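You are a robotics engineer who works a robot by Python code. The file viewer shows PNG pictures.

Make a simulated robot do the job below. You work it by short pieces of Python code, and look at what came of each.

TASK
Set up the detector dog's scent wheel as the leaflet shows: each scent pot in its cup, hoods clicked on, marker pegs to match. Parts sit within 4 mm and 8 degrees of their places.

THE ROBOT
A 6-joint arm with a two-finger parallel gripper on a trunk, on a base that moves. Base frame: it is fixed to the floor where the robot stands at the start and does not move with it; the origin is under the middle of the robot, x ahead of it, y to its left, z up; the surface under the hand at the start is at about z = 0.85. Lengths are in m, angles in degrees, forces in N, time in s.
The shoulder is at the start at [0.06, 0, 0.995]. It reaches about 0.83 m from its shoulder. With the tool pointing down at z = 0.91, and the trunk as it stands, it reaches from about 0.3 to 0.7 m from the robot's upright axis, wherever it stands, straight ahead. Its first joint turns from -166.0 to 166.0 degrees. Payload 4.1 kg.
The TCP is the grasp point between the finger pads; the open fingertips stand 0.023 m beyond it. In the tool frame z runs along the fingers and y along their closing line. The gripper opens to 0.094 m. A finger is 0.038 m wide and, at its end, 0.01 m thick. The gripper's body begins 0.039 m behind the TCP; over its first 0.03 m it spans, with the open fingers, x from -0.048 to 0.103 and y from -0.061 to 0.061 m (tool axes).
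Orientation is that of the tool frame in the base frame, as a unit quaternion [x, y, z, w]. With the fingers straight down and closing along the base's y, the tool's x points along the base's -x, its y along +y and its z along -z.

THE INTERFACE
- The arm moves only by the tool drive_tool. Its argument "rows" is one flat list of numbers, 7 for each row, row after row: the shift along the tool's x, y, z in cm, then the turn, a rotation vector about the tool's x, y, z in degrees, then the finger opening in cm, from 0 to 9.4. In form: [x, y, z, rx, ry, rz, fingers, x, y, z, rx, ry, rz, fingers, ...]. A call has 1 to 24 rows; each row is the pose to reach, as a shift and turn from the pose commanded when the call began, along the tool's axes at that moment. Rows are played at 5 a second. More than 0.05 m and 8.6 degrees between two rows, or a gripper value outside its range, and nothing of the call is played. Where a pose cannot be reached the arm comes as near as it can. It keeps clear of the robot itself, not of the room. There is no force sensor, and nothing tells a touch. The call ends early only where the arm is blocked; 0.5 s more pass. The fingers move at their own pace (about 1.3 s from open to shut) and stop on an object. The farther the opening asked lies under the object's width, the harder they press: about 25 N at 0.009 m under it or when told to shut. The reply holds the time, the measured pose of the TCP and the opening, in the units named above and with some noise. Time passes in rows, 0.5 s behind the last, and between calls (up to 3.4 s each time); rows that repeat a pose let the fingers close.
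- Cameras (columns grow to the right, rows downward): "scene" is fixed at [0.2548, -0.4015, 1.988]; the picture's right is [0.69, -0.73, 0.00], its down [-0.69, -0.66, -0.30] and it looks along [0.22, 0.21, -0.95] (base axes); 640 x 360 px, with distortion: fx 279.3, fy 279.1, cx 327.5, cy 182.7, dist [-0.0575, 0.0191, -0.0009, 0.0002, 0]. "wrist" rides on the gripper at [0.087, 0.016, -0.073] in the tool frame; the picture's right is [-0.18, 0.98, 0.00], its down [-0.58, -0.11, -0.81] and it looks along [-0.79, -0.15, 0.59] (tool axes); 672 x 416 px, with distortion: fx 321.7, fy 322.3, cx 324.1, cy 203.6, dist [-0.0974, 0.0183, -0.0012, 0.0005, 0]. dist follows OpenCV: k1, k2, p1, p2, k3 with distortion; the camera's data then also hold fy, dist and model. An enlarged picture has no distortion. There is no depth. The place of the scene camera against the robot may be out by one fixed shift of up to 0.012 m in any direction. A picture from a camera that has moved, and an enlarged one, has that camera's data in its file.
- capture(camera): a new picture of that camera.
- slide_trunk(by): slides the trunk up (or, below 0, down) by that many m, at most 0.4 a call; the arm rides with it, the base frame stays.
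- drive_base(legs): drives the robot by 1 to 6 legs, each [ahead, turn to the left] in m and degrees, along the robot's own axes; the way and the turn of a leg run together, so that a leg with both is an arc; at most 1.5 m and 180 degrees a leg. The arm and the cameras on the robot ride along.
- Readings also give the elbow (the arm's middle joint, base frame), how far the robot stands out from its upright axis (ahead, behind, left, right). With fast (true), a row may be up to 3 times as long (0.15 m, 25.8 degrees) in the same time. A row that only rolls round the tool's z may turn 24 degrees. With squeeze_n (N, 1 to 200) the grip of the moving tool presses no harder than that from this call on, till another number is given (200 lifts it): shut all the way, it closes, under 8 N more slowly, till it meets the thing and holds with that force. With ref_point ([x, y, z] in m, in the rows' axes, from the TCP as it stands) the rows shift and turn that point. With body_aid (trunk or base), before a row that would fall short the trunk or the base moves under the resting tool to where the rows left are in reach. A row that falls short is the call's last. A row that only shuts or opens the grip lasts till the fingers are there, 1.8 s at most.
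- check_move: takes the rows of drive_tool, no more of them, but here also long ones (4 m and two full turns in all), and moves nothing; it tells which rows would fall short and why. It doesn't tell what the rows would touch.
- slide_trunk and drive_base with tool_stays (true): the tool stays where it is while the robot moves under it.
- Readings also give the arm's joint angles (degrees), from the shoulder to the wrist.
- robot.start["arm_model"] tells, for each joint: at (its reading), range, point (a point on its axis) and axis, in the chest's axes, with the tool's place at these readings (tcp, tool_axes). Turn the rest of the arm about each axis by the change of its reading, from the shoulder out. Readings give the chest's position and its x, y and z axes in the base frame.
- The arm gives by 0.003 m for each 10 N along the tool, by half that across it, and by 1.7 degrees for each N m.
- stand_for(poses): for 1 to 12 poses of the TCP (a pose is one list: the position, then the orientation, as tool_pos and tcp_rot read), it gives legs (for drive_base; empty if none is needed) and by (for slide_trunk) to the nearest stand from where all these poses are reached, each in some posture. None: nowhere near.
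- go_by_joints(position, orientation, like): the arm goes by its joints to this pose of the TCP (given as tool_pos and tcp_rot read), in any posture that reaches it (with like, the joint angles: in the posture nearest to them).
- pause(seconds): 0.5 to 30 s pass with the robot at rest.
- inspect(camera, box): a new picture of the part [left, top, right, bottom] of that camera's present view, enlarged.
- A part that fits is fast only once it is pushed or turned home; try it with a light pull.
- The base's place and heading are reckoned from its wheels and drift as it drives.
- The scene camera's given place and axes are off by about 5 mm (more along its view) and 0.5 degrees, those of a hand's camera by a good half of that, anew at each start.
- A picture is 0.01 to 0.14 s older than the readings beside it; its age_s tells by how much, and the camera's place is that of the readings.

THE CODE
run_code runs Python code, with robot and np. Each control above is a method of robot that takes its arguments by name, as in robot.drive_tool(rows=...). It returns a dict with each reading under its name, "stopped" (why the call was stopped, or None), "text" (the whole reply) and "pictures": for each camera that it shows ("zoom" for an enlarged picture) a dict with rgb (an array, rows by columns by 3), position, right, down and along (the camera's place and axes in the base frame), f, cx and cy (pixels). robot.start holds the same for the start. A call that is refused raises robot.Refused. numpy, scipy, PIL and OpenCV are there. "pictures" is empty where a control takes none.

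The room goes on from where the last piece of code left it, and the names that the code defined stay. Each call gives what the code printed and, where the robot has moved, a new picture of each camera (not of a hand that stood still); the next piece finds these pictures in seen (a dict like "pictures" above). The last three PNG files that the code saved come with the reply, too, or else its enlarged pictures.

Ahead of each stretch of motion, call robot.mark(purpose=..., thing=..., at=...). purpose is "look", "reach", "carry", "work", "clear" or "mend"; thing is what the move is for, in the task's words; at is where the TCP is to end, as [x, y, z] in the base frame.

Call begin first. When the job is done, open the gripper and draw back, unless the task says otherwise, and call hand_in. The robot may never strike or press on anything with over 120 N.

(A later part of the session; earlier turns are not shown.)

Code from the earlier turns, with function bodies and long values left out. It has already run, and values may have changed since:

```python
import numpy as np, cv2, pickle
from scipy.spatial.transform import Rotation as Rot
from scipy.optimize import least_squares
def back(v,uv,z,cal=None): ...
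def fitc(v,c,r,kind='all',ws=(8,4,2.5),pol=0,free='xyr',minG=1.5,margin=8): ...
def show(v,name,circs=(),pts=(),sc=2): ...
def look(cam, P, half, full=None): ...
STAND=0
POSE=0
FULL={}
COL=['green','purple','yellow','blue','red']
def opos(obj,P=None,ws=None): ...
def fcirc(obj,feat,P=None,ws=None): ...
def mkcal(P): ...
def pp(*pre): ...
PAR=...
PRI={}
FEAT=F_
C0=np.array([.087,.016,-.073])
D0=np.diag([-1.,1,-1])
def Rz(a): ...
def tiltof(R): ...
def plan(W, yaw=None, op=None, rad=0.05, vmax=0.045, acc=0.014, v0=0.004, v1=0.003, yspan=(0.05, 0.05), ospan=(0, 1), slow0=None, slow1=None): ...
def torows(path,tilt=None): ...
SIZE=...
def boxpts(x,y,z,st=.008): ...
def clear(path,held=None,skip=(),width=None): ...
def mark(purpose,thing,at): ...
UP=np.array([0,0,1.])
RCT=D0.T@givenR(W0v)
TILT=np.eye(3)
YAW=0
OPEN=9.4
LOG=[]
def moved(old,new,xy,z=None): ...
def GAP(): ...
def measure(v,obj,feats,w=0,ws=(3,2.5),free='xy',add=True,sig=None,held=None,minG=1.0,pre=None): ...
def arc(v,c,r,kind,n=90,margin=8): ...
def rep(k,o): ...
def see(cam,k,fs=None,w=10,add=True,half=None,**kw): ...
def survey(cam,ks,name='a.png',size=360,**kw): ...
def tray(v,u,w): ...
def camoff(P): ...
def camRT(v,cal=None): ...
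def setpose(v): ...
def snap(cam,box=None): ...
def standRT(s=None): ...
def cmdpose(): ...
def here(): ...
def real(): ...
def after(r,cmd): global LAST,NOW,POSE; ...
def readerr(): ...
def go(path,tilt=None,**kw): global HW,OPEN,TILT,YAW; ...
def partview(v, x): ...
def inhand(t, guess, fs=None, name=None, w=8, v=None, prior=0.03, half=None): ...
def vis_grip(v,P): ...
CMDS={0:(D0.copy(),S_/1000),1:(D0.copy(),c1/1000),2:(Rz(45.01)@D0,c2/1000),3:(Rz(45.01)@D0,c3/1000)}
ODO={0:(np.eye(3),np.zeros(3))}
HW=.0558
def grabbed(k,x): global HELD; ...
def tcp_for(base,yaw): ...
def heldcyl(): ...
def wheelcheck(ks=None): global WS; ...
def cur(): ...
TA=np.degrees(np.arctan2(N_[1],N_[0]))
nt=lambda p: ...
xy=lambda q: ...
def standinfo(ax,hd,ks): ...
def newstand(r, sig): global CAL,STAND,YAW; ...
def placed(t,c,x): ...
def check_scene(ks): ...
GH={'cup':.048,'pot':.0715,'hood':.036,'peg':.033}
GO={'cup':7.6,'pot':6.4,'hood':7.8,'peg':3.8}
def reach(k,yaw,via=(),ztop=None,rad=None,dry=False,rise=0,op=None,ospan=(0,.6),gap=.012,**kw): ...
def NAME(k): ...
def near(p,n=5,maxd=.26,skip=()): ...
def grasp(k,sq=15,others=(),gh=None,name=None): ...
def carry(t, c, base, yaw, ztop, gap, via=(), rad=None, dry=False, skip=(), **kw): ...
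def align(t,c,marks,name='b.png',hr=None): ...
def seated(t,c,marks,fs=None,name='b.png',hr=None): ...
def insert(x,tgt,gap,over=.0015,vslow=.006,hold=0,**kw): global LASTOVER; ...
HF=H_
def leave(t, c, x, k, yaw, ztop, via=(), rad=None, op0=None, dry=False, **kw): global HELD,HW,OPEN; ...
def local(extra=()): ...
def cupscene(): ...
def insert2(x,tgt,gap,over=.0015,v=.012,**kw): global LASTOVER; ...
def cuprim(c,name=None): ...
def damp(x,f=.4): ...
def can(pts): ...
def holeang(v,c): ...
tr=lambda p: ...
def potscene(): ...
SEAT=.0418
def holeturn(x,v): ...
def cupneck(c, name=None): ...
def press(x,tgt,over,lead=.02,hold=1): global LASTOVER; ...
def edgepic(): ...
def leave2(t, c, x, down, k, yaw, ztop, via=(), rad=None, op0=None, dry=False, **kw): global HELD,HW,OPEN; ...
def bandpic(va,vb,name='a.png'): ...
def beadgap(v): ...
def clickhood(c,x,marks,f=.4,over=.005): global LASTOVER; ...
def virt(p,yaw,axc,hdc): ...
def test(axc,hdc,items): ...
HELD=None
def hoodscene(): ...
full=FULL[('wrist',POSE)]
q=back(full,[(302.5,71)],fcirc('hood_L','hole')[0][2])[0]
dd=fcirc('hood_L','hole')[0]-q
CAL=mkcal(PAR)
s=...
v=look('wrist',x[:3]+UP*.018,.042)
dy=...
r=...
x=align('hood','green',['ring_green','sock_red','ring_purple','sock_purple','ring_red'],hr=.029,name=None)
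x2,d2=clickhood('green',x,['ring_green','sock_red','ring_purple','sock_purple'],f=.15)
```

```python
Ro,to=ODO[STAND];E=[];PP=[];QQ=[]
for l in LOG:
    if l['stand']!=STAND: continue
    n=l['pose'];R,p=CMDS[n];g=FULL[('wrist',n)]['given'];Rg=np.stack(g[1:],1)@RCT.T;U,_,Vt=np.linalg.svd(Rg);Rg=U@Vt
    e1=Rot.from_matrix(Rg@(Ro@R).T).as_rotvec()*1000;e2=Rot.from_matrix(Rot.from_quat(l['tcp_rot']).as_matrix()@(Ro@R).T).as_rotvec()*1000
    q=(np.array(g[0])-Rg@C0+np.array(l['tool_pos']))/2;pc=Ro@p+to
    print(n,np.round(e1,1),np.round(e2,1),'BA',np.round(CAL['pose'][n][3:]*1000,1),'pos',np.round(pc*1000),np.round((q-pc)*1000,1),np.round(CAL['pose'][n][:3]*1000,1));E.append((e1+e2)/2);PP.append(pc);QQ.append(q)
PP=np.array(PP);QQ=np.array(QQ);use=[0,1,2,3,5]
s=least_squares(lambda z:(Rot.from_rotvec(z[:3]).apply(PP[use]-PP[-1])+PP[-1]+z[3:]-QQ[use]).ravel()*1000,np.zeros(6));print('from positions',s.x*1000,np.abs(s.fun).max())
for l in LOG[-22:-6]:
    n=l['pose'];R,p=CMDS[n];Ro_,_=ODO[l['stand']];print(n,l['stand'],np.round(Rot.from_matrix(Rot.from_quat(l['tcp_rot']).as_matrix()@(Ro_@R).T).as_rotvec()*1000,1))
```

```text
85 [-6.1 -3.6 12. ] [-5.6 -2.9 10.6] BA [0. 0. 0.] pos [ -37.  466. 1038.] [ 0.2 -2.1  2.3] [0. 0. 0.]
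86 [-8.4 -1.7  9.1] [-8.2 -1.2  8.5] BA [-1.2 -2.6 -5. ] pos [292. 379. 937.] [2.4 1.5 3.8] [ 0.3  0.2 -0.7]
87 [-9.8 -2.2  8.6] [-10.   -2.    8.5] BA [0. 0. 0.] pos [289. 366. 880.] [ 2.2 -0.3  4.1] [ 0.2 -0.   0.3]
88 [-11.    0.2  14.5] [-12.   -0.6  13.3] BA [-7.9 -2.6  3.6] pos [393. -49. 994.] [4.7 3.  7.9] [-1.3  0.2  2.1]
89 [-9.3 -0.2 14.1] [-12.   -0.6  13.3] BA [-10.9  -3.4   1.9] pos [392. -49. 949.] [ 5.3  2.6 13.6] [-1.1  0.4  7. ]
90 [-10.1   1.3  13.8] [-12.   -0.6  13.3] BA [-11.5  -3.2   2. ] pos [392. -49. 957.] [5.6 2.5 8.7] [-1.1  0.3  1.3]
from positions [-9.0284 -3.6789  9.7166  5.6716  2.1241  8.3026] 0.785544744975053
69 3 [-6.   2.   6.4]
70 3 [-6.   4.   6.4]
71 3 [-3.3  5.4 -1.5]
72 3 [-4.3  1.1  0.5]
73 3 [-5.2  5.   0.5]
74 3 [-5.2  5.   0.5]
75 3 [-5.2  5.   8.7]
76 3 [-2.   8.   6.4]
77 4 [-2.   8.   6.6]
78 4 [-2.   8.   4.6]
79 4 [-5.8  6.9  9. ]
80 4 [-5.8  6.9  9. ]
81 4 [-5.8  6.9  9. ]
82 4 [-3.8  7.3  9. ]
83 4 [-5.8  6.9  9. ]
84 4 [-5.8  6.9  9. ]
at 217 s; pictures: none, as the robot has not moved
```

```python
lib=r'''
def rebase(err):
    # the commanded frame leans by err (rad, room axes): take that into the model
    global STAND,CAL,TILT,YAW
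    pr,_,_=real();_,y,R=here();Rs,ts=standRT();Rn=Rot.from_rotvec(err).as_matrix()@R
    old=STAND;STAND+=1;ODO[STAND]=ODO[old]
    for i in range(4): PAR['st%d.%d'%(STAND,i)]=PAR['st%d.%d'%(old,i)];PRI['st%d.%d'%(STAND,i)]=(PAR['st%d.%d'%(old,i)],[.002,.002,.004,.001][i])
    CAL=mkcal(PAR);r=dict(LAST);r['pictures']={};after(r,(Rs.T@Rn,Rs.T@(pr-ts)))
    _,y,R=here();YAW=y;TILT=(Rz(y)@D0).T@R;print('tilt',np.degrees(Rot.from_matrix(TILT).as_rotvec()))
_go=globals().get('_go') or go
def go(path,tilt=None,**kw):
    if tilt is None and len(path)>8 and np.abs(TILT-np.eye(3)).max()>1e-6: tilt=np.eye(3)
    return _go(path,tilt,**kw)
LB0,LB1,LT=np.array([.613,.537,.852]),np.array([.709,.121,.852]),np.array([.756,.565,1.1165])
def leafclear(path):
    body=np.concatenate([boxpts((-.048,.103),(-.061,.061),(-.039,-.039),.012),boxpts((-.07,.12),(-.07,.07),(-.069,-.15),.02)])
    G=np.array([LB0+(LB1-LB0)*a+(LT-LB0)*b for a in np.linspace(0,1,44) for b in np.linspace(0,1,30)])
    from scipy.spatial import cKDTree
    T=cKDTree(G);return min(T.query(q+body@(Rz(y)@D0).T)[0].min() for q,y,o in path)
_clear=globals().get('_clear') or clear
def clear(path,**kw):
    l=leafclear(path);print('leaflet %.0f'%(l*1000),end=' ');return min(_clear(path,**kw),l-.015)
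'''
open('lib15.py','w').write(lib);exec(lib)
rebase(np.array([-.0098,-.0026,.001]))
GH['peg']=.034;GO['peg']=3.8
PINL=.014
r=leave2('hood','green',x2,.0029,'peg_purple',-62,1.035,rad=[(.045,.06),(.12,.07)])
```

```text
tilt [ 0.5739 -0.0898  0.    ]
t 217.5 stopped None cmd [400.4 -45.9 961.1] yaw 6.0 readings-cmd [5.6 3.  7.5] [6.4 1.9 5.8] open 0.0583 q [105.3, 23.4, 0.0, 130.1, -1.3, 26.4, -18.7] chest z 1.1523
leaflet 115 rows 17 clear: fing/hood_green_w 9, fing/cup_green_w 11, fing/peg_purple 13, fing/peg_green 16, fing/peg_yellow 16
t 218.3 stopped None cmd [400.4 -45.9 961.1] yaw 6.0 readings-cmd [5.2 3.4 5.4] [6.3 1.8 5.9] open 0.0782 q [105.4, 23.4, 0.0, 130.1, -0.8, 26.2, -19.0] chest z 1.1523
t 222.1 stopped None cmd [525.  314.7 934.5] yaw -62.0 readings-cmd [2.9 5.5 6.9] [3.  5.3 6.5] open 0.0376 q [60.2, 51.1, 0.0, 82.8, 0.0, 46.1, 93.5] chest z 1.1523
at 222 s; pictures: scene, wrist
```

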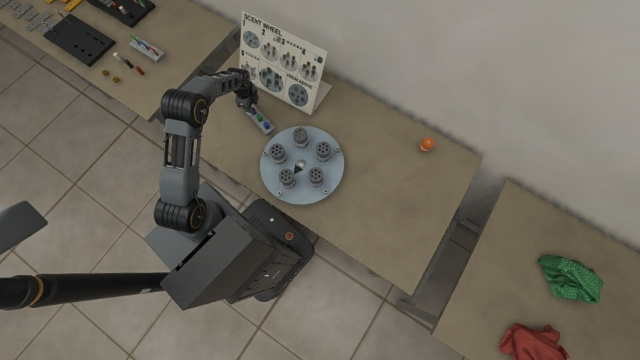

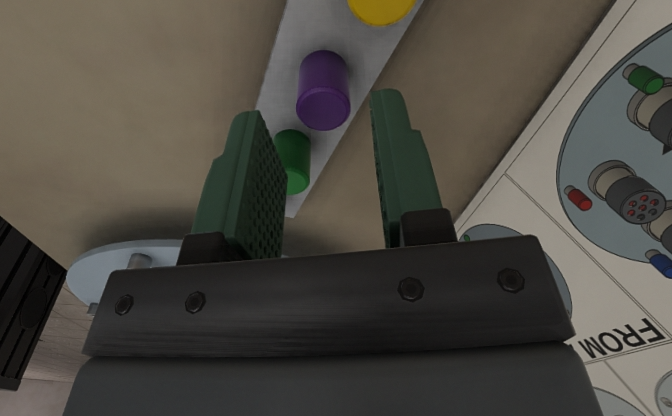

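```python
o=survey('wrist',['peg_purple','peg_green','peg_yellow'],name='a.png',w=30,size=500);local(['st']);pp('st%d'%STAND,'po%d.'%POSE,'peg.','rack')
print((real()[0]-opos('peg_purple'))*1000,tiltof(real()[2]),LAST['tcp_rot'])
c=opos('peg_purple');v=look('wrist',c+UP*.015,.022);pts=[]
for nm,z,r_,kind in[('flat',.030,.0097,'all'),('sh',.028,.0115,(-60,60)),('far',.0283,.0114,(130,230))]:
    xx,p_,e=fitc(v,c+UP*z,r_,kind,(6,3,2.5),0,'zr',minG=.3);print(nm,(xx[2]-c[2])*1000,xx[3]*1000,len(p_),e);pts.append(p_)
show(v,'b.png',[np.r_[fcirc('peg_purple','bot')]],pts)
```

```text
peg_purple top[-1.28 2.57 n53/60 e0.50] bot[-1.13 1.85 n55/60 e0.32]
peg_green top[-1.35 2.74 n17/25 e0.48] bot[-1.06 2.58 n38/47 e0.43]
peg_yellow top[-1.36 1.61 n49/56 e0.38]
BA chi 52.9 obs 5 par 10 bad []
peg.h 27.95(0.00); peg.ro 11.44(0.00); peg.rt 11.39(0.00); po94.0 0.02(0.49); po94.1 -0.01(0.49); po94.2 0.25(0.45); po94.3 -2.67(0.66); po94.4 -0.52(1.08); po94.5 -0.05(1.09); rack.z 870.54(0.00); st6.0 78.62(0.68); st6.1 -24.65(0.68); st6.2 1607.77(1.17); st6.3 164.15(0.46)
[ 0.8227 -0.9721 65.5107] [ 0.0296 -0.1527] [0.515, 0.857, 0.0, 0.0]
flat 29.46271585944271 10.000053036080024 80 0.25626679280607656
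sh 29.146061512369204 12.028340734846578 24 0.5902638474263973
far 28.871258208294392 10.468750628092707 43 0.23169019090773657
at 222 s; pictures: a.png, b.png
```

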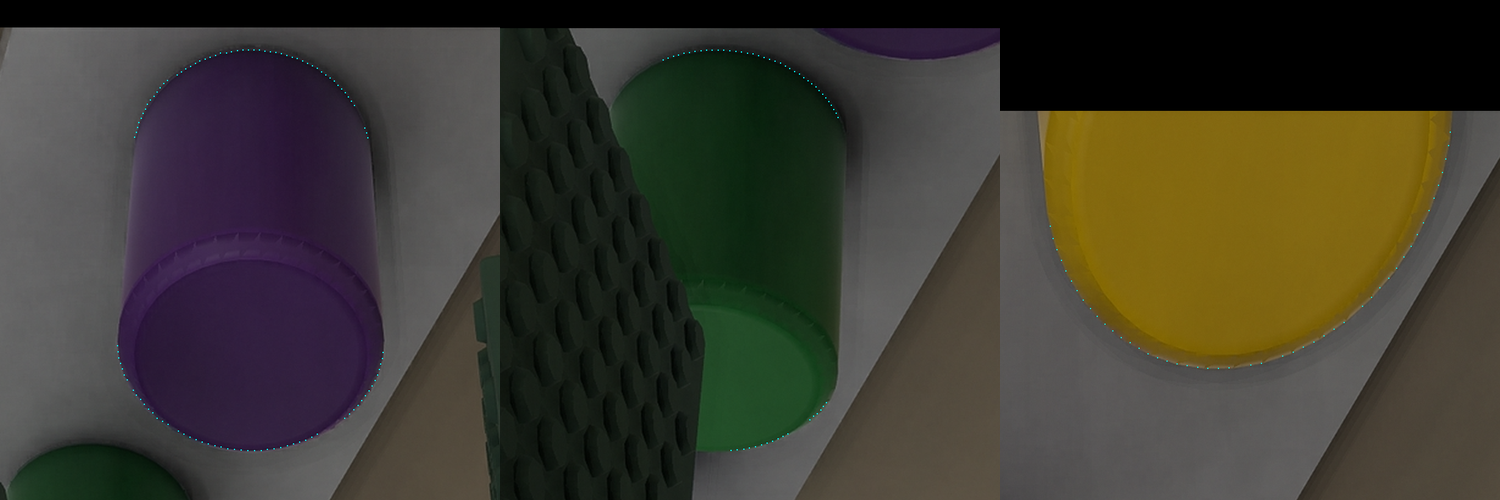

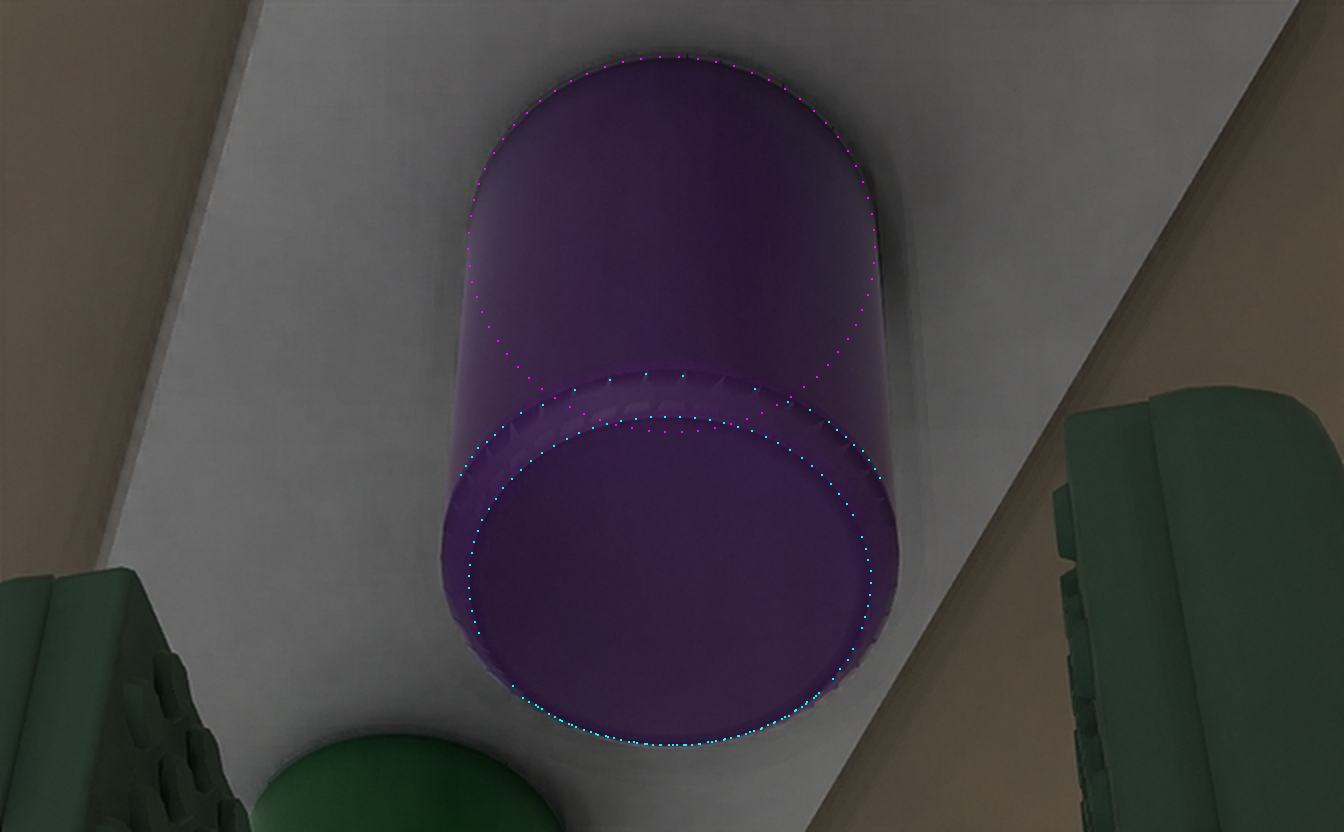

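```python
PAR['peg.fh']=.02947;PAR['peg.fr']=.0100;FEAT['peg']['flat']=('peg.fh','peg.fr','all',0)
HF['peg']=['bot','flat']
r,x=grasp('peg_purple',sq=20,name='b.png')
print(np.degrees(x[3:]),(x[:3]-opos('peg_purple'))*1000)
```

```text
peg_purple top[-0.01 0.19 n50/60 e0.32] bot[-0.06 -0.02 n54/60 e0.41]
BA chi 66.8 obs 7 par 6 bad []
tracking [-0.   -0.18  0.61]
leaflet 100 rows 4 clear: fing/peg_purple 7, fing/peg_yellow 11, fing/peg_green 11, body/peg_yellow 42, body/peg_green 42
t 224.5 stopped None cmd [525.  314.9 903.9] yaw -62.1 readings-cmd [4.3 3.4 6.8] [4.4 3.3 7. ] open 0.0216 q [60.1, 55.0, 0.0, 81.8, 0.0, 43.2, 93.5] chest z 1.1523
in hand: tool frame [ 0.7  -0.31 33.59] lean (tool x,y) deg [-0.25 -0.09] {'bot': (46, 0.25), 'flat': (81, 0.06)}
[0.264  0.0331] [-0.5985  0.4753  0.4116]
at 225 s; pictures: scene, wrist, b.png
```

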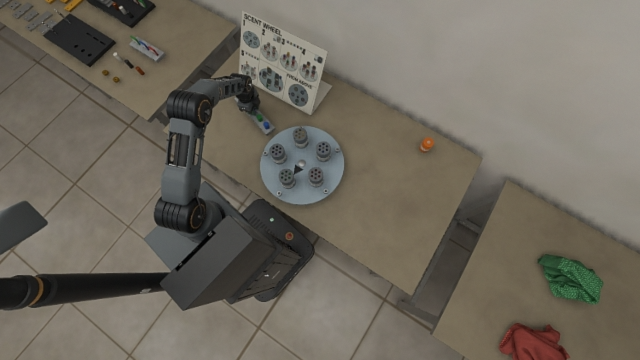

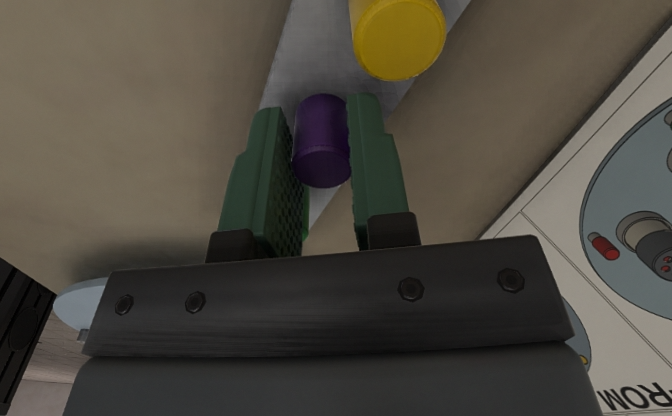

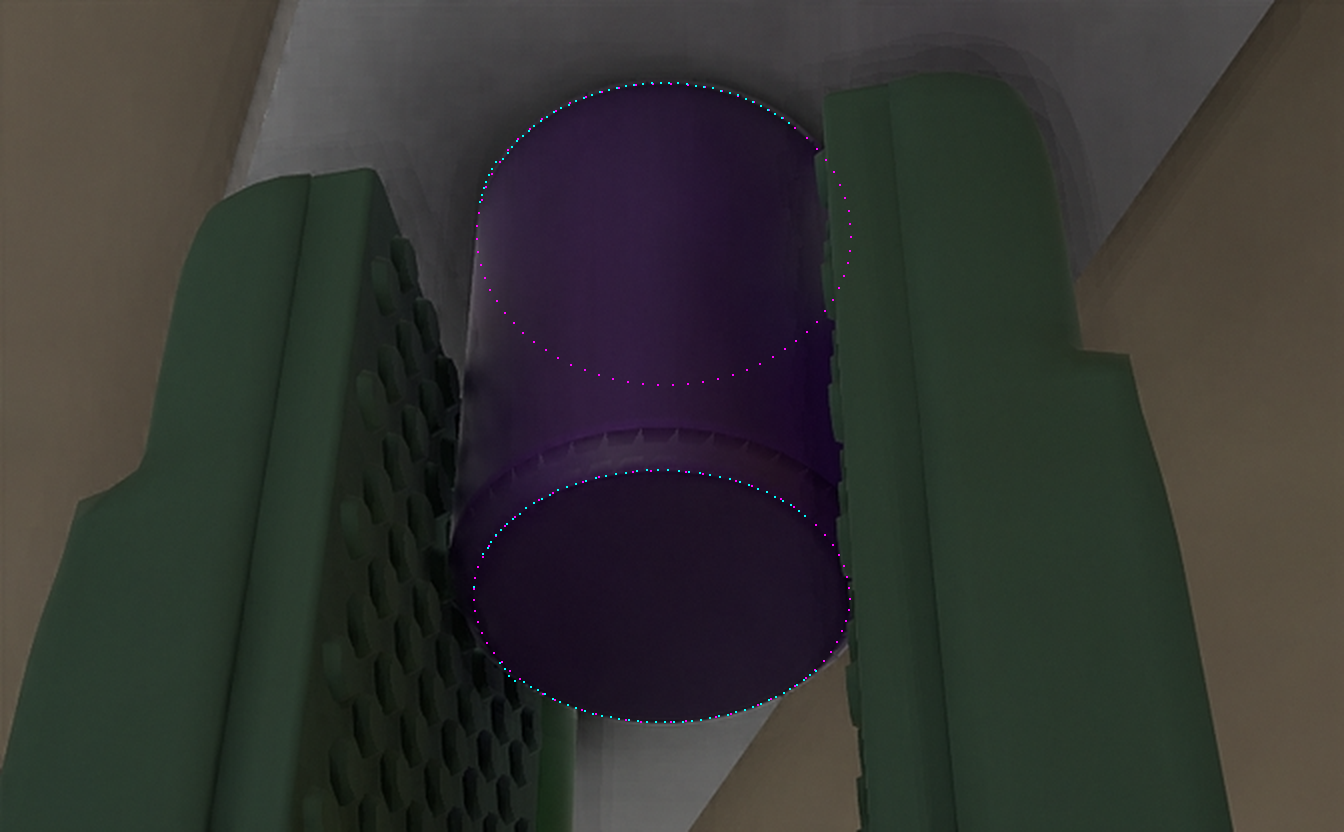

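```python
lib=r'''
def carrypeg(c,yaw,ztop,via=(),rad=None,dry=False,**kw):
    base=opos('sock_'+c)+UP*.014;hov=tcp_for(base+UP*.021,yaw);p,_,_=here()
    path=plan([np.r_[p[:2],ztop]]+list(via)+[np.r_[hov[:2],ztop],hov],yaw=yaw,rad=rad or [(ztop-p[2]-.032,.07)]+[.1]*len(via)+[(.06,ztop-hov[2]-.012)],slow0=(.016,.010),yspan=(.05,.025),**kw)
    d=clear(path,held=(HELD[0]+[0,0,PINL],HELD[1],HELD[2]+PINL),width=HW)
    if dry or d<.004 or len(path)>24: print('NOT MOVED',robot.check_move(rows=torows(path[:24]))['text']);return
    mark('carry',c+' marker peg',tcp_for(base,yaw))
    return go(path)
def alignpeg(c,marks):
    wheelcheck();H=heldcyl()
    o=survey('wrist',['sock_'+c]+marks,held=H,size=400,name='a.png',w=24)
    local(['st']);local();pp('po%d.'%POSE,'st%d'%STAND)
    x,v,im=inhand('peg',heldcyl()[0],zs=.0003)
    k='sock_'+c;v=look('wrist',opos(k)+UP*.022,.022);o=measure(v,k,['top_out','top_in','low_out'],w=0,ws=(4,3,2.5),held=H,add=False);rep(k,o)
    pv=partview(v,x);show(v,'b.png',[np.r_[fcirc(k,f)] for f in('top_in','top_out')]+[np.r_[x[:3],.01144]],[q['pts'] for q in o])
    tip=x[:3]-Rot.from_rotvec([x[3],x[4],0]).apply(UP)*.012
    print('pin tip - socket',np.round((tip-opos(k)-UP*.014)*1000,2),'lean',np.round(np.degrees(x[3:]),2),'tracking',np.round((real()[0]-here()[0])*1000,2))
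    return x,tip
'''
open('lib16.py','w').write(lib);exec(lib)
r=carrypeg('purple',-62,1.0)
x,tip=alignpeg('purple',['ring_purple','ring_green','sock_green','ring_yellow','sock_yellow','ring_red','ring_blue'])
```

```text
leaflet 104 rows 14 clear: held/sock_purple 7, fing/peg_yellow 12, fing/peg_green 12, fing/hood_purple_w 14, fing/cup_purple_w 15
t 227.7 stopped None cmd [421.1 112.7 956.7] yaw -62.0 readings-cmd [5.3 2.5 5.4] [4.3 3.1 5.2] open 0.0216 q [79.3, 26.6, 0.0, 125.9, 0.0, 27.5, 74.3] chest z 1.1523
wheel turn deg [('green', 0.04), ('yellow', -0.02), ('blue', -0.03), ('red', -0.01)]
sock_purple top_in[-0.48 0.68 n78/78 e0.27] top_out[-0.50 0.68 n57/69 e0.36] low_out[-0.49 0.75 n44/60 e0.19]
ring_yellow top_out[0.15 0.81 n30/30 e0.16] low_out[0.04 0.92 n26/28 e0.10]
sock_yellow top_in[0.49 0.88 n110/120 e0.38] top_out[0.51 0.90 n96/120 e0.38] low_out[0.34 0.98 n54/60 e0.33]
BA chi 73.9 obs 15 par 16 bad []
BA chi 6.6 obs 8 par 6 bad []
po96.0 0.52(0.08); po96.1 -0.36(0.12); po96.2 -0.42(0.15); po96.3 -2.13(0.76); po96.4 0.74(0.56); po96.5 -1.47(0.29); st6.0 78.80(0.00); st6.1 -24.78(0.00); st6.2 1607.20(0.00); st6.3 163.91(0.00)
in hand: tool frame [ 0.74 -0.26 33.54] lean (tool x,y) deg [-0.22 -0.15] {'bot': (41, 0.18), 'flat': (81, 0.13)}
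sock_purple top_out[-0.02 -0.01 n61/70 e0.24] top_in[-0.02 -0.01 n65/76 e0.08] low_out[-0.02 0.02 n49/60 e0.10]
pin tip - socket [ 0.6  -0.86  8.55] lean [0.15 0.02] tracking [ 0.34 -0.55 -0.26]
at 228 s; pictures: scene, wrist, a.png, b.png
```

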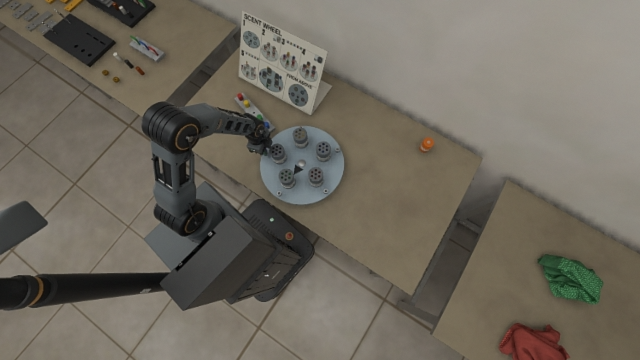

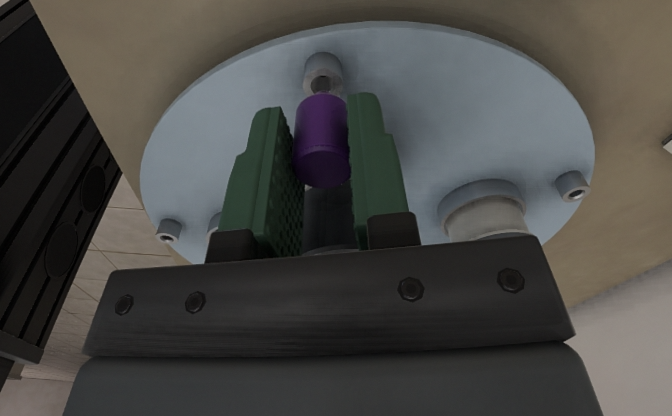

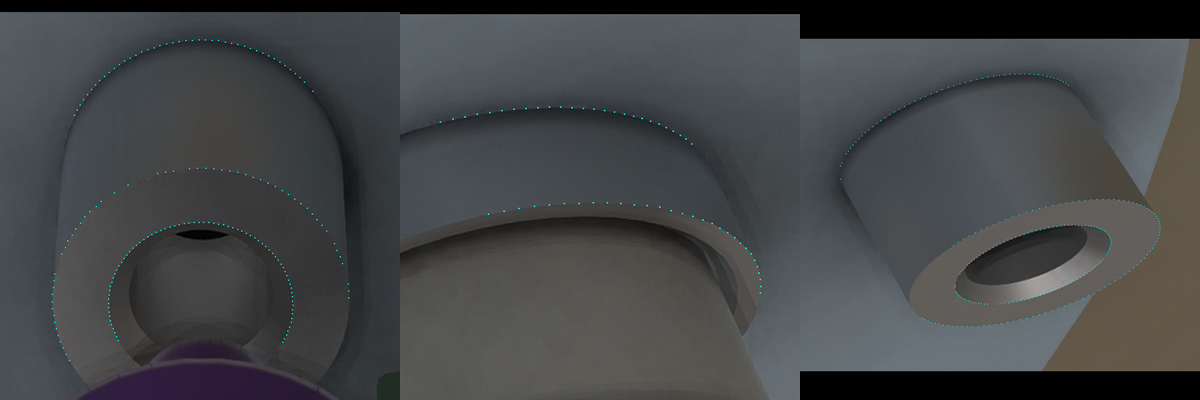

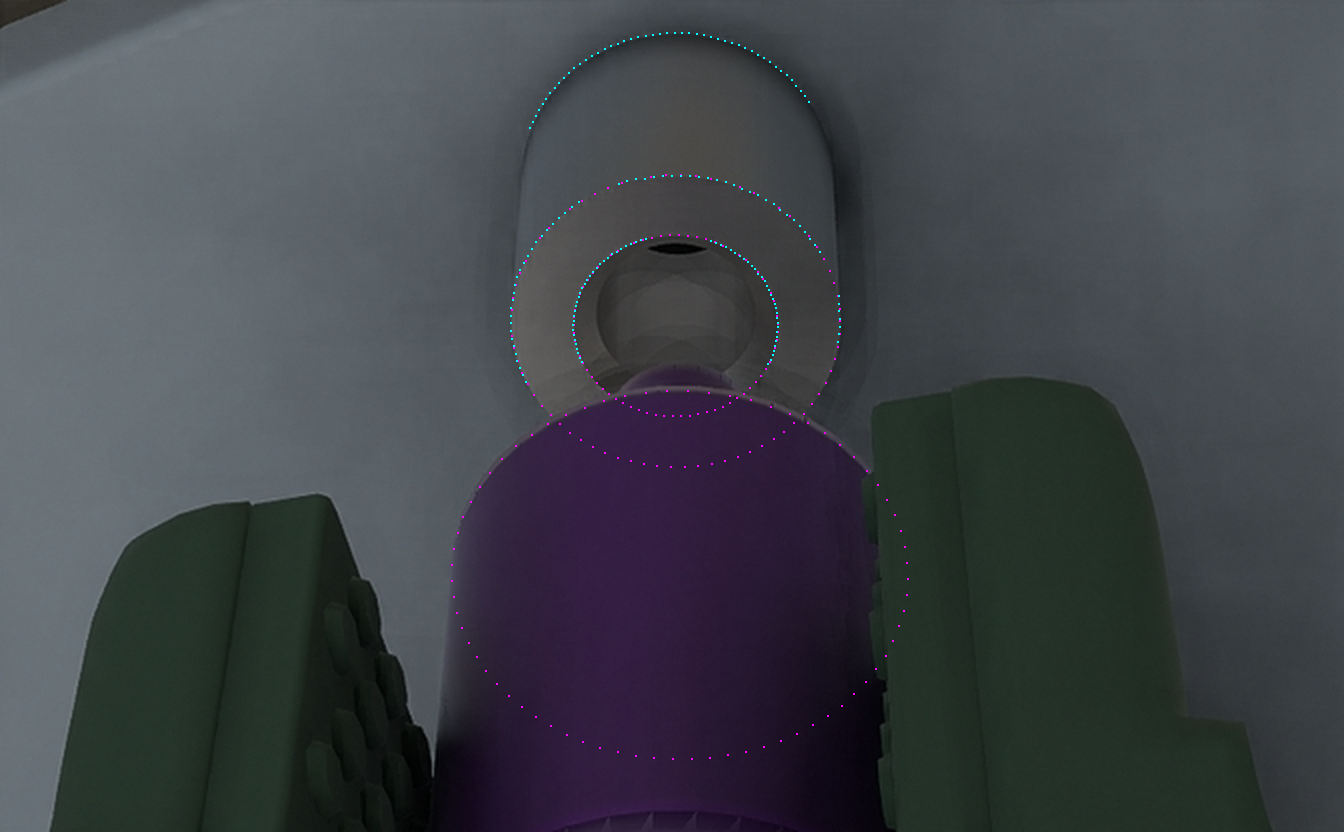

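```python
def putpeg(c,x,tip,marks,f=.3,over=.003):
    y=x.copy();y[:2]=tip[:2]
    r=insert(damp(y,f),opos('sock_'+c)+UP*.014,.007,over=over,vslow=.005,hold=0)
    x2,d=seated('peg',c,['sock_'+c]+marks,hr=.0116,name=None)
    v=look('wrist',opos('sock_'+c)+UP*.018,.022);show(v,'b.png')
    return x2,d
x2,d=putpeg('purple',x,tip,['ring_yellow','sock_yellow','sock_green'])
```

```text
insert by [ -0.5    0.69 -20.55] lean [0.15 0.02]
t 229.2 stopped None cmd [420.9 113.  932.9] yaw -62.0 readings-cmd [6.  3.  8.4] [5.2 2.5 9.4] open 0.0216 q [79.2, 30.0, 0.0, 125.6, 0.1, 24.4, 74.3] chest z 1.1525
sock_purple low_out[0.25 -0.52 n29/54 e0.52]
ring_yellow top_out[-0.47 0.20 n24/24 e0.14] low_out[-0.42 0.19 n28/28 e0.07]
sock_yellow top_in[-0.69 0.18 n118/120 e0.22] top_out[-0.71 0.17 n117/120 e0.38] low_out[-0.58 0.12 n54/60 e0.11]
BA chi 11.3 obs 6 par 6 bad []
po97.0 0.34(0.14); po97.1 0.71(0.14); po97.2 2.80(0.35); po97.3 -4.22(1.37); po97.4 0.23(1.07); po97.5 -3.79(0.64)
in hand: tool frame [ 0.71 -0.22 33.57] lean (tool x,y) deg [-0.23 -0.23] {'bot': (46, 0.19), 'flat': (82, 0.08)}
part - place [-0.17  0.58 14.38] lean [ 0.07 -0.08]
at 229 s; pictures: scene, wrist, b.png
```

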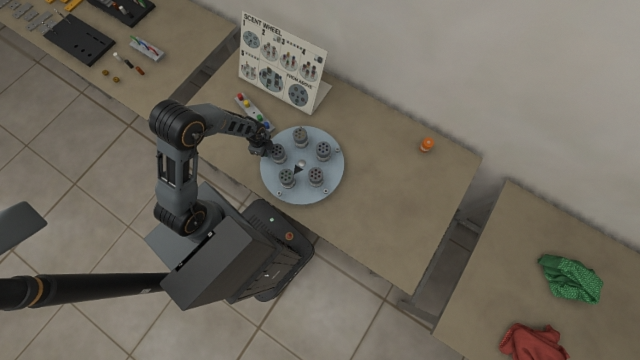

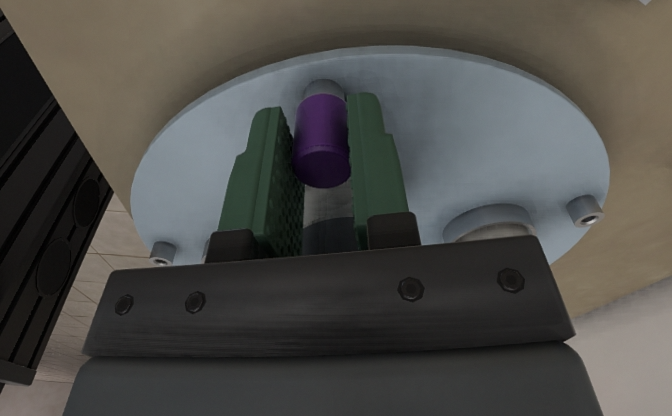

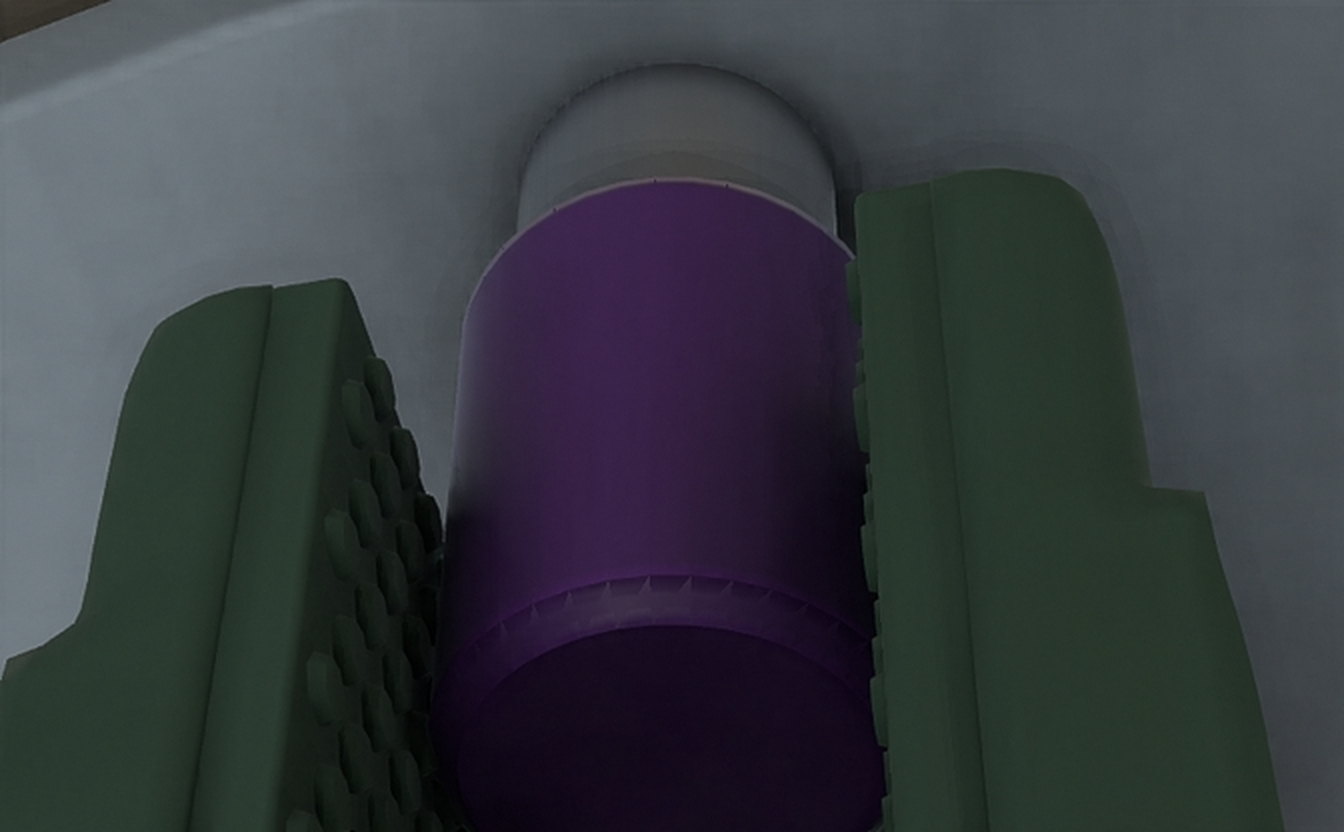

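```python
import inspect as _i, glob, os
print(here()); print(x2,d)
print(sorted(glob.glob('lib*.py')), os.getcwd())
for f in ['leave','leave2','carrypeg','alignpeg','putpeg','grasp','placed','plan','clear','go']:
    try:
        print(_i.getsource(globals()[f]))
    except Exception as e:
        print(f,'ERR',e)
```

```text
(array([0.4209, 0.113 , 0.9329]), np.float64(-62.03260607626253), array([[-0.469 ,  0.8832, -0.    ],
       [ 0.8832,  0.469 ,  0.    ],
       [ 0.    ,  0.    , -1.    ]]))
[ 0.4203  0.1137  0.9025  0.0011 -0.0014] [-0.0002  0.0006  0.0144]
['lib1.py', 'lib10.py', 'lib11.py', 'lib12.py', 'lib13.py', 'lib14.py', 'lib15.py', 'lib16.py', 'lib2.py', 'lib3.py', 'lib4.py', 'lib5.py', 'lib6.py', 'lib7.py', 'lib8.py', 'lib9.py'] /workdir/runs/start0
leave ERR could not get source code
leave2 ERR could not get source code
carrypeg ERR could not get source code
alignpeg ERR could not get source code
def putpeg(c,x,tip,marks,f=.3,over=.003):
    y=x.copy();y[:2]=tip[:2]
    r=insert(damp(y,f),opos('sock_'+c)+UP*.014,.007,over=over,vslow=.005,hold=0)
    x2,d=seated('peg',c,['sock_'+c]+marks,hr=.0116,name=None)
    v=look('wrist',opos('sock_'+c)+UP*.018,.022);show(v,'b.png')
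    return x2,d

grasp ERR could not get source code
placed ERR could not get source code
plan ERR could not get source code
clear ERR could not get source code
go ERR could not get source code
at 229 s; pictures: none, as the robot has not moved
```

```python
import re
txt={f:open(f).read() for f in sorted(glob.glob('lib*.py'),key=lambda s:int(re.findall(r'\d+',s)[0]))}
def src(name):
    out=None
    for f,t in txt.items():
        m=list(re.finditer(r'^def '+name+r'\(.*?(?=^\S)',t+'\nX',flags=re.S|re.M))
        if m: out=(f,m[-1].group(0))
    return out
for f in ['leave','leave2','carrypeg','alignpeg','grasp','placed','plan','clear','go','insert','seated','damp','hover','reach']:
    s=src(f)
    print('#',f, s[0] if s else None); 
    if s: print(s[1])
```

```text
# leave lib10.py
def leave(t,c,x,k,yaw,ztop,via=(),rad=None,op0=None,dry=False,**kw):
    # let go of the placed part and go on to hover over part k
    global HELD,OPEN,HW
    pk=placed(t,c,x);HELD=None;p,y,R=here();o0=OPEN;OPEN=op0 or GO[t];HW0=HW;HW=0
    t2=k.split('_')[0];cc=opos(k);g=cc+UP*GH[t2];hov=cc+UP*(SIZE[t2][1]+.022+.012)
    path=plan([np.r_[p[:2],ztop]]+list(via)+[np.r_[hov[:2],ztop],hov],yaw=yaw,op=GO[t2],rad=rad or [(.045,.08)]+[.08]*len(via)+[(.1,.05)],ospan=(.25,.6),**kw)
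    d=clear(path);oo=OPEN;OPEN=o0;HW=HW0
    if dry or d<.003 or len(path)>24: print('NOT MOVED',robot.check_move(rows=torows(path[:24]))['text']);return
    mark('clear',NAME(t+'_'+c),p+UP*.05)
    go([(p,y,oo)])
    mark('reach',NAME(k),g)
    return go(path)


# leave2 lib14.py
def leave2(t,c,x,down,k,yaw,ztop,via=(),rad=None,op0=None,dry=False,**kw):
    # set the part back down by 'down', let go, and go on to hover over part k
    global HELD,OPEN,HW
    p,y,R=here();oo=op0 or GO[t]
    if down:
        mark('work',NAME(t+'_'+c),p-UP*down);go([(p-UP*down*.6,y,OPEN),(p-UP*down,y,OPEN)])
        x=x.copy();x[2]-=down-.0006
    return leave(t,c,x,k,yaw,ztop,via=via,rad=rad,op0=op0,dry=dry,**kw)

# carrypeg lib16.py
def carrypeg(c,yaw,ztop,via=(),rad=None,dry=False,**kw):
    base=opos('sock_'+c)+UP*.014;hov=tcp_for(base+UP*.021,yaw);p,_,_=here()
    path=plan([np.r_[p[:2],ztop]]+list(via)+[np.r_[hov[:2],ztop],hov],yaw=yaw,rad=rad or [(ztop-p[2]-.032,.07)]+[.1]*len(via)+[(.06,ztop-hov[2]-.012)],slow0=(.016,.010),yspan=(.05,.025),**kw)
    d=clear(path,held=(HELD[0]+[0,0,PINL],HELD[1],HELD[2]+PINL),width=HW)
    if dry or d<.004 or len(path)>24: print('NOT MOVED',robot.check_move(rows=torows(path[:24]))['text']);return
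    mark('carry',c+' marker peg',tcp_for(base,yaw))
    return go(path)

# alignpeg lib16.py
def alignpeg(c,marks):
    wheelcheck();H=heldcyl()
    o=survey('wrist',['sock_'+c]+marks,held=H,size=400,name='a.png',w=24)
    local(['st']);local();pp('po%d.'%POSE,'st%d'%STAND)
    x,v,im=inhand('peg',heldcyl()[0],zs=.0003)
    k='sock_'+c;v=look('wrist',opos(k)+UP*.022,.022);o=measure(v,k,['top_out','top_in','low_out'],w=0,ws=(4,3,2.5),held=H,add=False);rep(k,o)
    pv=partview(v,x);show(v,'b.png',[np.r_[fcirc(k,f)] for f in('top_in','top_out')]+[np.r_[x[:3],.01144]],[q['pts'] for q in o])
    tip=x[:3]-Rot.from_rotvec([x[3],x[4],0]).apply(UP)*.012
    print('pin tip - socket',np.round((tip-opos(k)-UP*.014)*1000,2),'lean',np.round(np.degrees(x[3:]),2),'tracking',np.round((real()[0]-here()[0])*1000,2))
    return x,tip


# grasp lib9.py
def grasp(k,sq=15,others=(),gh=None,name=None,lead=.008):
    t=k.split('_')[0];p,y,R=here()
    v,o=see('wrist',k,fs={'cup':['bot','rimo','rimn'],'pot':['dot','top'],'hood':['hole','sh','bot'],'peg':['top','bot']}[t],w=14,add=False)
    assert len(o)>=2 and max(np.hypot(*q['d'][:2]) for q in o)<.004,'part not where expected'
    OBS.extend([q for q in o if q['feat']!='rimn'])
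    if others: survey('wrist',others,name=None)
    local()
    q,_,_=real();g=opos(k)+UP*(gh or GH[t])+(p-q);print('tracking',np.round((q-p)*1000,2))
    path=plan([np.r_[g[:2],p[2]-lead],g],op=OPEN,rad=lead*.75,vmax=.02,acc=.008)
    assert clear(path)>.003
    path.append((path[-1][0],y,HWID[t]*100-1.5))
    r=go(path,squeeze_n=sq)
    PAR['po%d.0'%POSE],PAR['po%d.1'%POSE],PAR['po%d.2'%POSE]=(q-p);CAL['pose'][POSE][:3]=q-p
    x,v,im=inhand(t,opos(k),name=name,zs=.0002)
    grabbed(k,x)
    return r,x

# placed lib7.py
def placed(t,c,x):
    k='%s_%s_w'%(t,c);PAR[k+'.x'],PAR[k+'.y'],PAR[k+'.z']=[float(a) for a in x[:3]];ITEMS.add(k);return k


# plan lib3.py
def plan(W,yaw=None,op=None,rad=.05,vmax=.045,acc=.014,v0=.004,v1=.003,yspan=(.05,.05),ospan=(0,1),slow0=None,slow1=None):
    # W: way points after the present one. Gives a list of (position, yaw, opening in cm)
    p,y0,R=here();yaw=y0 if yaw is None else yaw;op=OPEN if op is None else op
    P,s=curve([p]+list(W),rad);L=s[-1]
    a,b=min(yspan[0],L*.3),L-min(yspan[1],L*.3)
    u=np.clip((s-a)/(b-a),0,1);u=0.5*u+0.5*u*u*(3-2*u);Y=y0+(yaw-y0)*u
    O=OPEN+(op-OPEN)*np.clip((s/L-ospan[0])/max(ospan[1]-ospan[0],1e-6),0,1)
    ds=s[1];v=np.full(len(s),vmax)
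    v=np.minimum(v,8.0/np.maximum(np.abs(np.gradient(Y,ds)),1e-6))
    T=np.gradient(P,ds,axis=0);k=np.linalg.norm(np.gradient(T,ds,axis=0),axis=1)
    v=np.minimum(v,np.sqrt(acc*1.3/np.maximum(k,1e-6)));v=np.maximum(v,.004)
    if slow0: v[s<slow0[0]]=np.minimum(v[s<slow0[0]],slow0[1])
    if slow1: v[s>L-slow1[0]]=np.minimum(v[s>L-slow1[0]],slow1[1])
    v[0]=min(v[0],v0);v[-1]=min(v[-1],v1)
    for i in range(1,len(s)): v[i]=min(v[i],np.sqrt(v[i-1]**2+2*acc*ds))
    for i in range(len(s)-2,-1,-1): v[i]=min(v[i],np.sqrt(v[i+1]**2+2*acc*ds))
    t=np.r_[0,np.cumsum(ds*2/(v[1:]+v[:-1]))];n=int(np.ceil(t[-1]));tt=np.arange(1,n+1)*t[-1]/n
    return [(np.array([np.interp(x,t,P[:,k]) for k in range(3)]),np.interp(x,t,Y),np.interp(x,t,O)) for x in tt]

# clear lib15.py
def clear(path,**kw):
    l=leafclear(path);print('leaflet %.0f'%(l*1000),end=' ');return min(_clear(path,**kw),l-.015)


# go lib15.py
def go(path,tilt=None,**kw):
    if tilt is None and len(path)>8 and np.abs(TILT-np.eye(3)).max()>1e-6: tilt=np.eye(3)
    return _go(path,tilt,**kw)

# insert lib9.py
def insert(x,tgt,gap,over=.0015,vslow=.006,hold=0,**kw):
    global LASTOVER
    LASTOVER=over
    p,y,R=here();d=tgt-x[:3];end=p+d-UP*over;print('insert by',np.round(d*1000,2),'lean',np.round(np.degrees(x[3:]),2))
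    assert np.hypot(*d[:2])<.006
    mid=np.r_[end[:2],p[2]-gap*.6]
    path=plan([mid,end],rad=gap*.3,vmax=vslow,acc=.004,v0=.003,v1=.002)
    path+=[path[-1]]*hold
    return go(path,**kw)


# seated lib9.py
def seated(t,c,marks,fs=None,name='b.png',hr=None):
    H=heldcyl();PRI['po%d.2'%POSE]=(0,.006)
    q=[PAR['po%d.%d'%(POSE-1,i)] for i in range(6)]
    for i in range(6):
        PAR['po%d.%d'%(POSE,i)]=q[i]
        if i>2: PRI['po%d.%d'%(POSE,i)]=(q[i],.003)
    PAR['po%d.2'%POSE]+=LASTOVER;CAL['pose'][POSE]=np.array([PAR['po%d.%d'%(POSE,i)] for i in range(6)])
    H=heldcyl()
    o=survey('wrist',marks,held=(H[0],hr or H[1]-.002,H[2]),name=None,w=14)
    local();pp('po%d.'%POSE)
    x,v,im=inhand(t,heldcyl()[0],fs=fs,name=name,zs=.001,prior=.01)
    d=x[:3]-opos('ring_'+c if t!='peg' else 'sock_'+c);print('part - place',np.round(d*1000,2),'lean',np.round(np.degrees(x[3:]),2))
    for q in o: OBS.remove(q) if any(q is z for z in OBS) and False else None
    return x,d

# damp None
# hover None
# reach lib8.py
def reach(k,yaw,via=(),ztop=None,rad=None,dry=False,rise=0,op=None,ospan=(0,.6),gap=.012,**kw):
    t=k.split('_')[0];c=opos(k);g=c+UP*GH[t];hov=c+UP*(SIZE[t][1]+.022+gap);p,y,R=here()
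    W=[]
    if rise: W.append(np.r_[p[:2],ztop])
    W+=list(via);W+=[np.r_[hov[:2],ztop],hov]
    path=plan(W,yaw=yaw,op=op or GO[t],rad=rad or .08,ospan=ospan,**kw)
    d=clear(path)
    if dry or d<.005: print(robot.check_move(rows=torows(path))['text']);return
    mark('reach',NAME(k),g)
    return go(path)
at 229 s; pictures: none, as the robot has not moved
```

```python
print(opos('peg_yellow'),opos('peg_green'),opos('peg_red'),opos('peg_blue'),GH,SIZE,GO,OPEN)
print(src('_clear') or src('clear'))
for zt in (1.0,1.02,1.035):
    leave('peg','purple',x2,'peg_yellow',-95,zt,rad=[(.045,.06),(.12,.05)],dry=True)
```

```text
[0.5294 0.3645 0.8705] [0.5206 0.265  0.8705] [0.5337 0.4143 0.8705] [0.5163 0.2152 0.8705] {'cup': 0.048, 'pot': 0.0705, 'hood': 0.032, 'peg': 0.034} {'cup': (0.0287, 0.0502), 'pot': (0.0224, 0.0645), 'hood': (0.0296, 0.0362), 'peg': (0.0116, 0.03), 'ring': (0.0305, 0.014), 'sock': (0.009, 0.014)} {'cup': 7.6, 'pot': 6.4, 'hood': 7.8, 'peg': 3.8} 0.6999999999999997
('lib15.py', "def clear(path,**kw):\n    l=leafclear(path);print('leaflet %.0f'%(l*1000),end=' ');return min(_clear(path,**kw),l-.015)\n\n")
leaflet 85 rows 14 clear: fing/peg_purple_w 7, body/hood_purple_w 9, fing/peg_yellow 13, fing/sock_purple 15, fing/hood_purple_w 17
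NOT MOVED every row is in reach
leaflet 85 rows 15 clear: fing/peg_purple_w 7, body/hood_purple_w 9, fing/peg_yellow 13, fing/sock_purple 15, fing/hood_purple_w 17
NOT MOVED every row is in reach
leaflet 85 rows 16 clear: fing/peg_purple_w 7, body/hood_purple_w 9, fing/peg_yellow 13, fing/sock_purple 15, fing/hood_purple_w 17
NOT MOVED every row is in reach
at 229 s; pictures: scene, wrist
```

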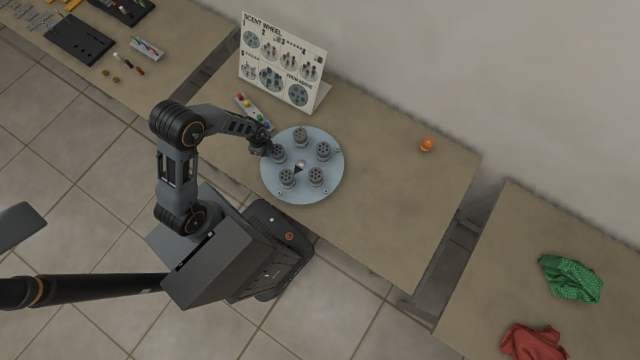

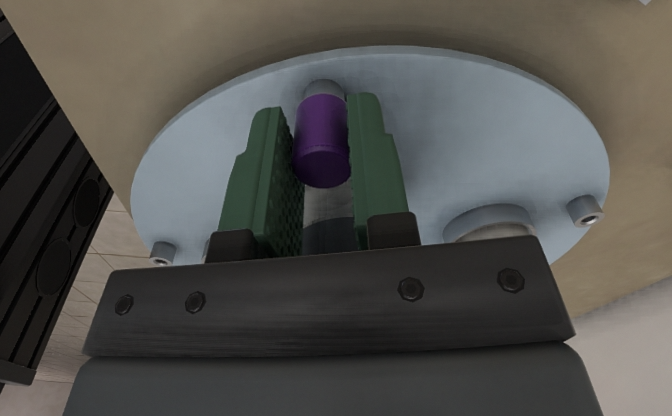

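```python
r=leave('peg','purple',x2,'peg_yellow',-95,1.0,rad=[(.045,.06),(.12,.05)])
print(r['text'])
survey('wrist',['peg_yellow','peg_red','peg_green','peg_blue'],w=30,name='a.png'); local(['st'])
print(opos('peg_yellow'),here()[0])
```

```text
leaflet 85 rows 14 clear: fing/peg_purple_w 7, body/hood_purple_w 9, fing/peg_yellow 13, fing/sock_purple 15, fing/hood_purple_w 17
t 230.0 stopped None cmd [420.9 113.  932.9] yaw -62.0 readings-cmd [4.6 2.1 5.5] [5.6 2.  6.6] open 0.0375 q [79.2, 30.5, 0.0, 125.6, 0.1, 23.9, 74.3] chest z 1.1522
t 233.3 stopped None cmd [529.4 364.5 934.5] yaw -95.0 readings-cmd [4.7 2.5 7.2] [3.6 2.1 6.7] open 0.0375 q [56.0, 56.3, 0.0, 72.5, -0.2, 51.3, 130.8] chest z 1.1523
t: 233.3
tool_pos: [0.5261, 0.3631, 0.9355]
tcp_rot: [0.737, 0.675, -0.002, 0.002]
opening: 0.0375
joint angles: [56.0, 56.3, 0.0, 72.5, -0.2, 51.3, 130.8]
elbow: [0.2926, 0.1968, 1.2945]
joints allow a turn about the tool's z of: [40.0, -300.0]
trunk travel left (down, up): [-0.583, 0.007]
robot x, y, heading: [0.0706, -0.0217, 92.0]
stands out: [0.49, 0.256, 0.272, 0.524]
chest position: [0.0689, -0.0242, 1.1523]
chest axes: [[-0.0292, 0.9996, 0.0001], [-0.9996, -0.0292, -0.0001], [-0.0001, -0.0001, 1.0]]
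peg_yellow top[-0.20 1.94 n55/60 e0.33] bot[-0.25 1.62 n51/60 e0.29]
peg_red top[-0.43 1.28 n48/56 e0.36]
peg_green bot[0.41 3.30 n37/60 e0.37]
BA chi 110.7 obs 25 par 28 bad []
[0.5294 0.3645 0.8705] [0.5298 0.3645 0.9347]
at 233 s; pictures: scene, wrist, a.png
```

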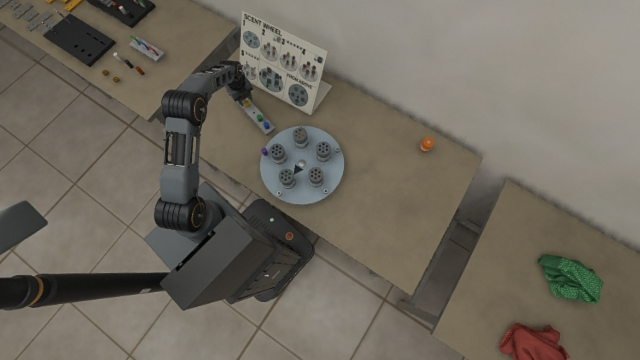

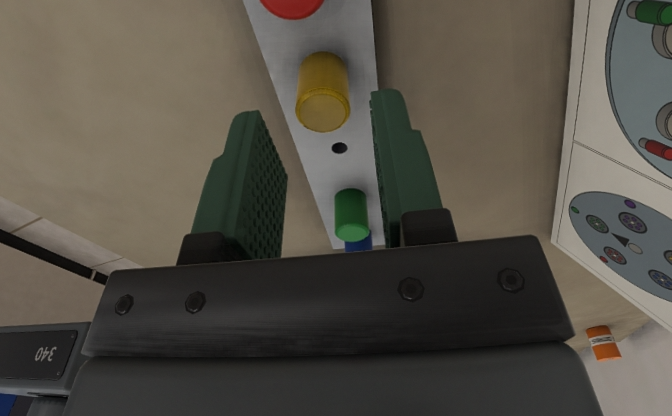

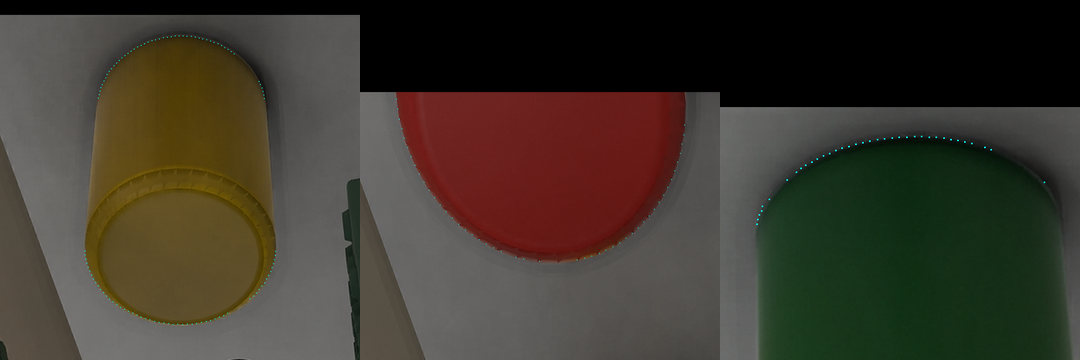

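```python
r,x=grasp('peg_yellow',sq=20,name='a.png')
print(r['opening'],x)
for zt in (1.0,1.02):
    carrypeg('yellow',-125,zt,dry=True)
print(opos('sock_yellow'))
```

```text
peg_yellow top[-0.06 -0.02 n47/60 e0.38] bot[0.01 -0.01 n47/60 e0.32]
BA chi 30.6 obs 6 par 6 bad []
tracking [ 0.11 -0.71  0.93]
leaflet 70 rows 4 clear: fing/peg_yellow 7, fing/peg_red 24, body/peg_yellow 42, body/peg_red 42, body/peg_green 59
t 235.4 stopped None cmd [529.3 365.2 903.6] yaw -95.1 readings-cmd [3.7 3.4 6.3] [2.8 3.4 6.6] open 0.022 q [55.9, 59.8, 0.0, 71.9, -0.1, 47.9, 130.8] chest z 1.1523
in hand: tool frame [-0.24 -0.27 33.7 ] lean (tool x,y) deg [-0.2  -0.21] {'bot': (46, 0.22), 'flat': (86, 0.11)}
0.022 [ 0.5291  0.3643  0.8708  0.0031 -0.0039]
leaflet 57 rows 15 clear: held/sock_yellow 7, fing/hood_yellow_w 14, fing/cup_yellow_w 15, fing/peg_red 21, held/wheel 21
NOT MOVED every row is in reach
leaflet 57 rows 16 clear: held/sock_yellow 7, fing/hood_yellow_w 14, fing/cup_yellow_w 15, fing/peg_red 21, held/wheel 21
NOT MOVED every row is in reach
[0.608  0.0882 0.8881]
at 235 s; pictures: scene, wrist, a.png
```

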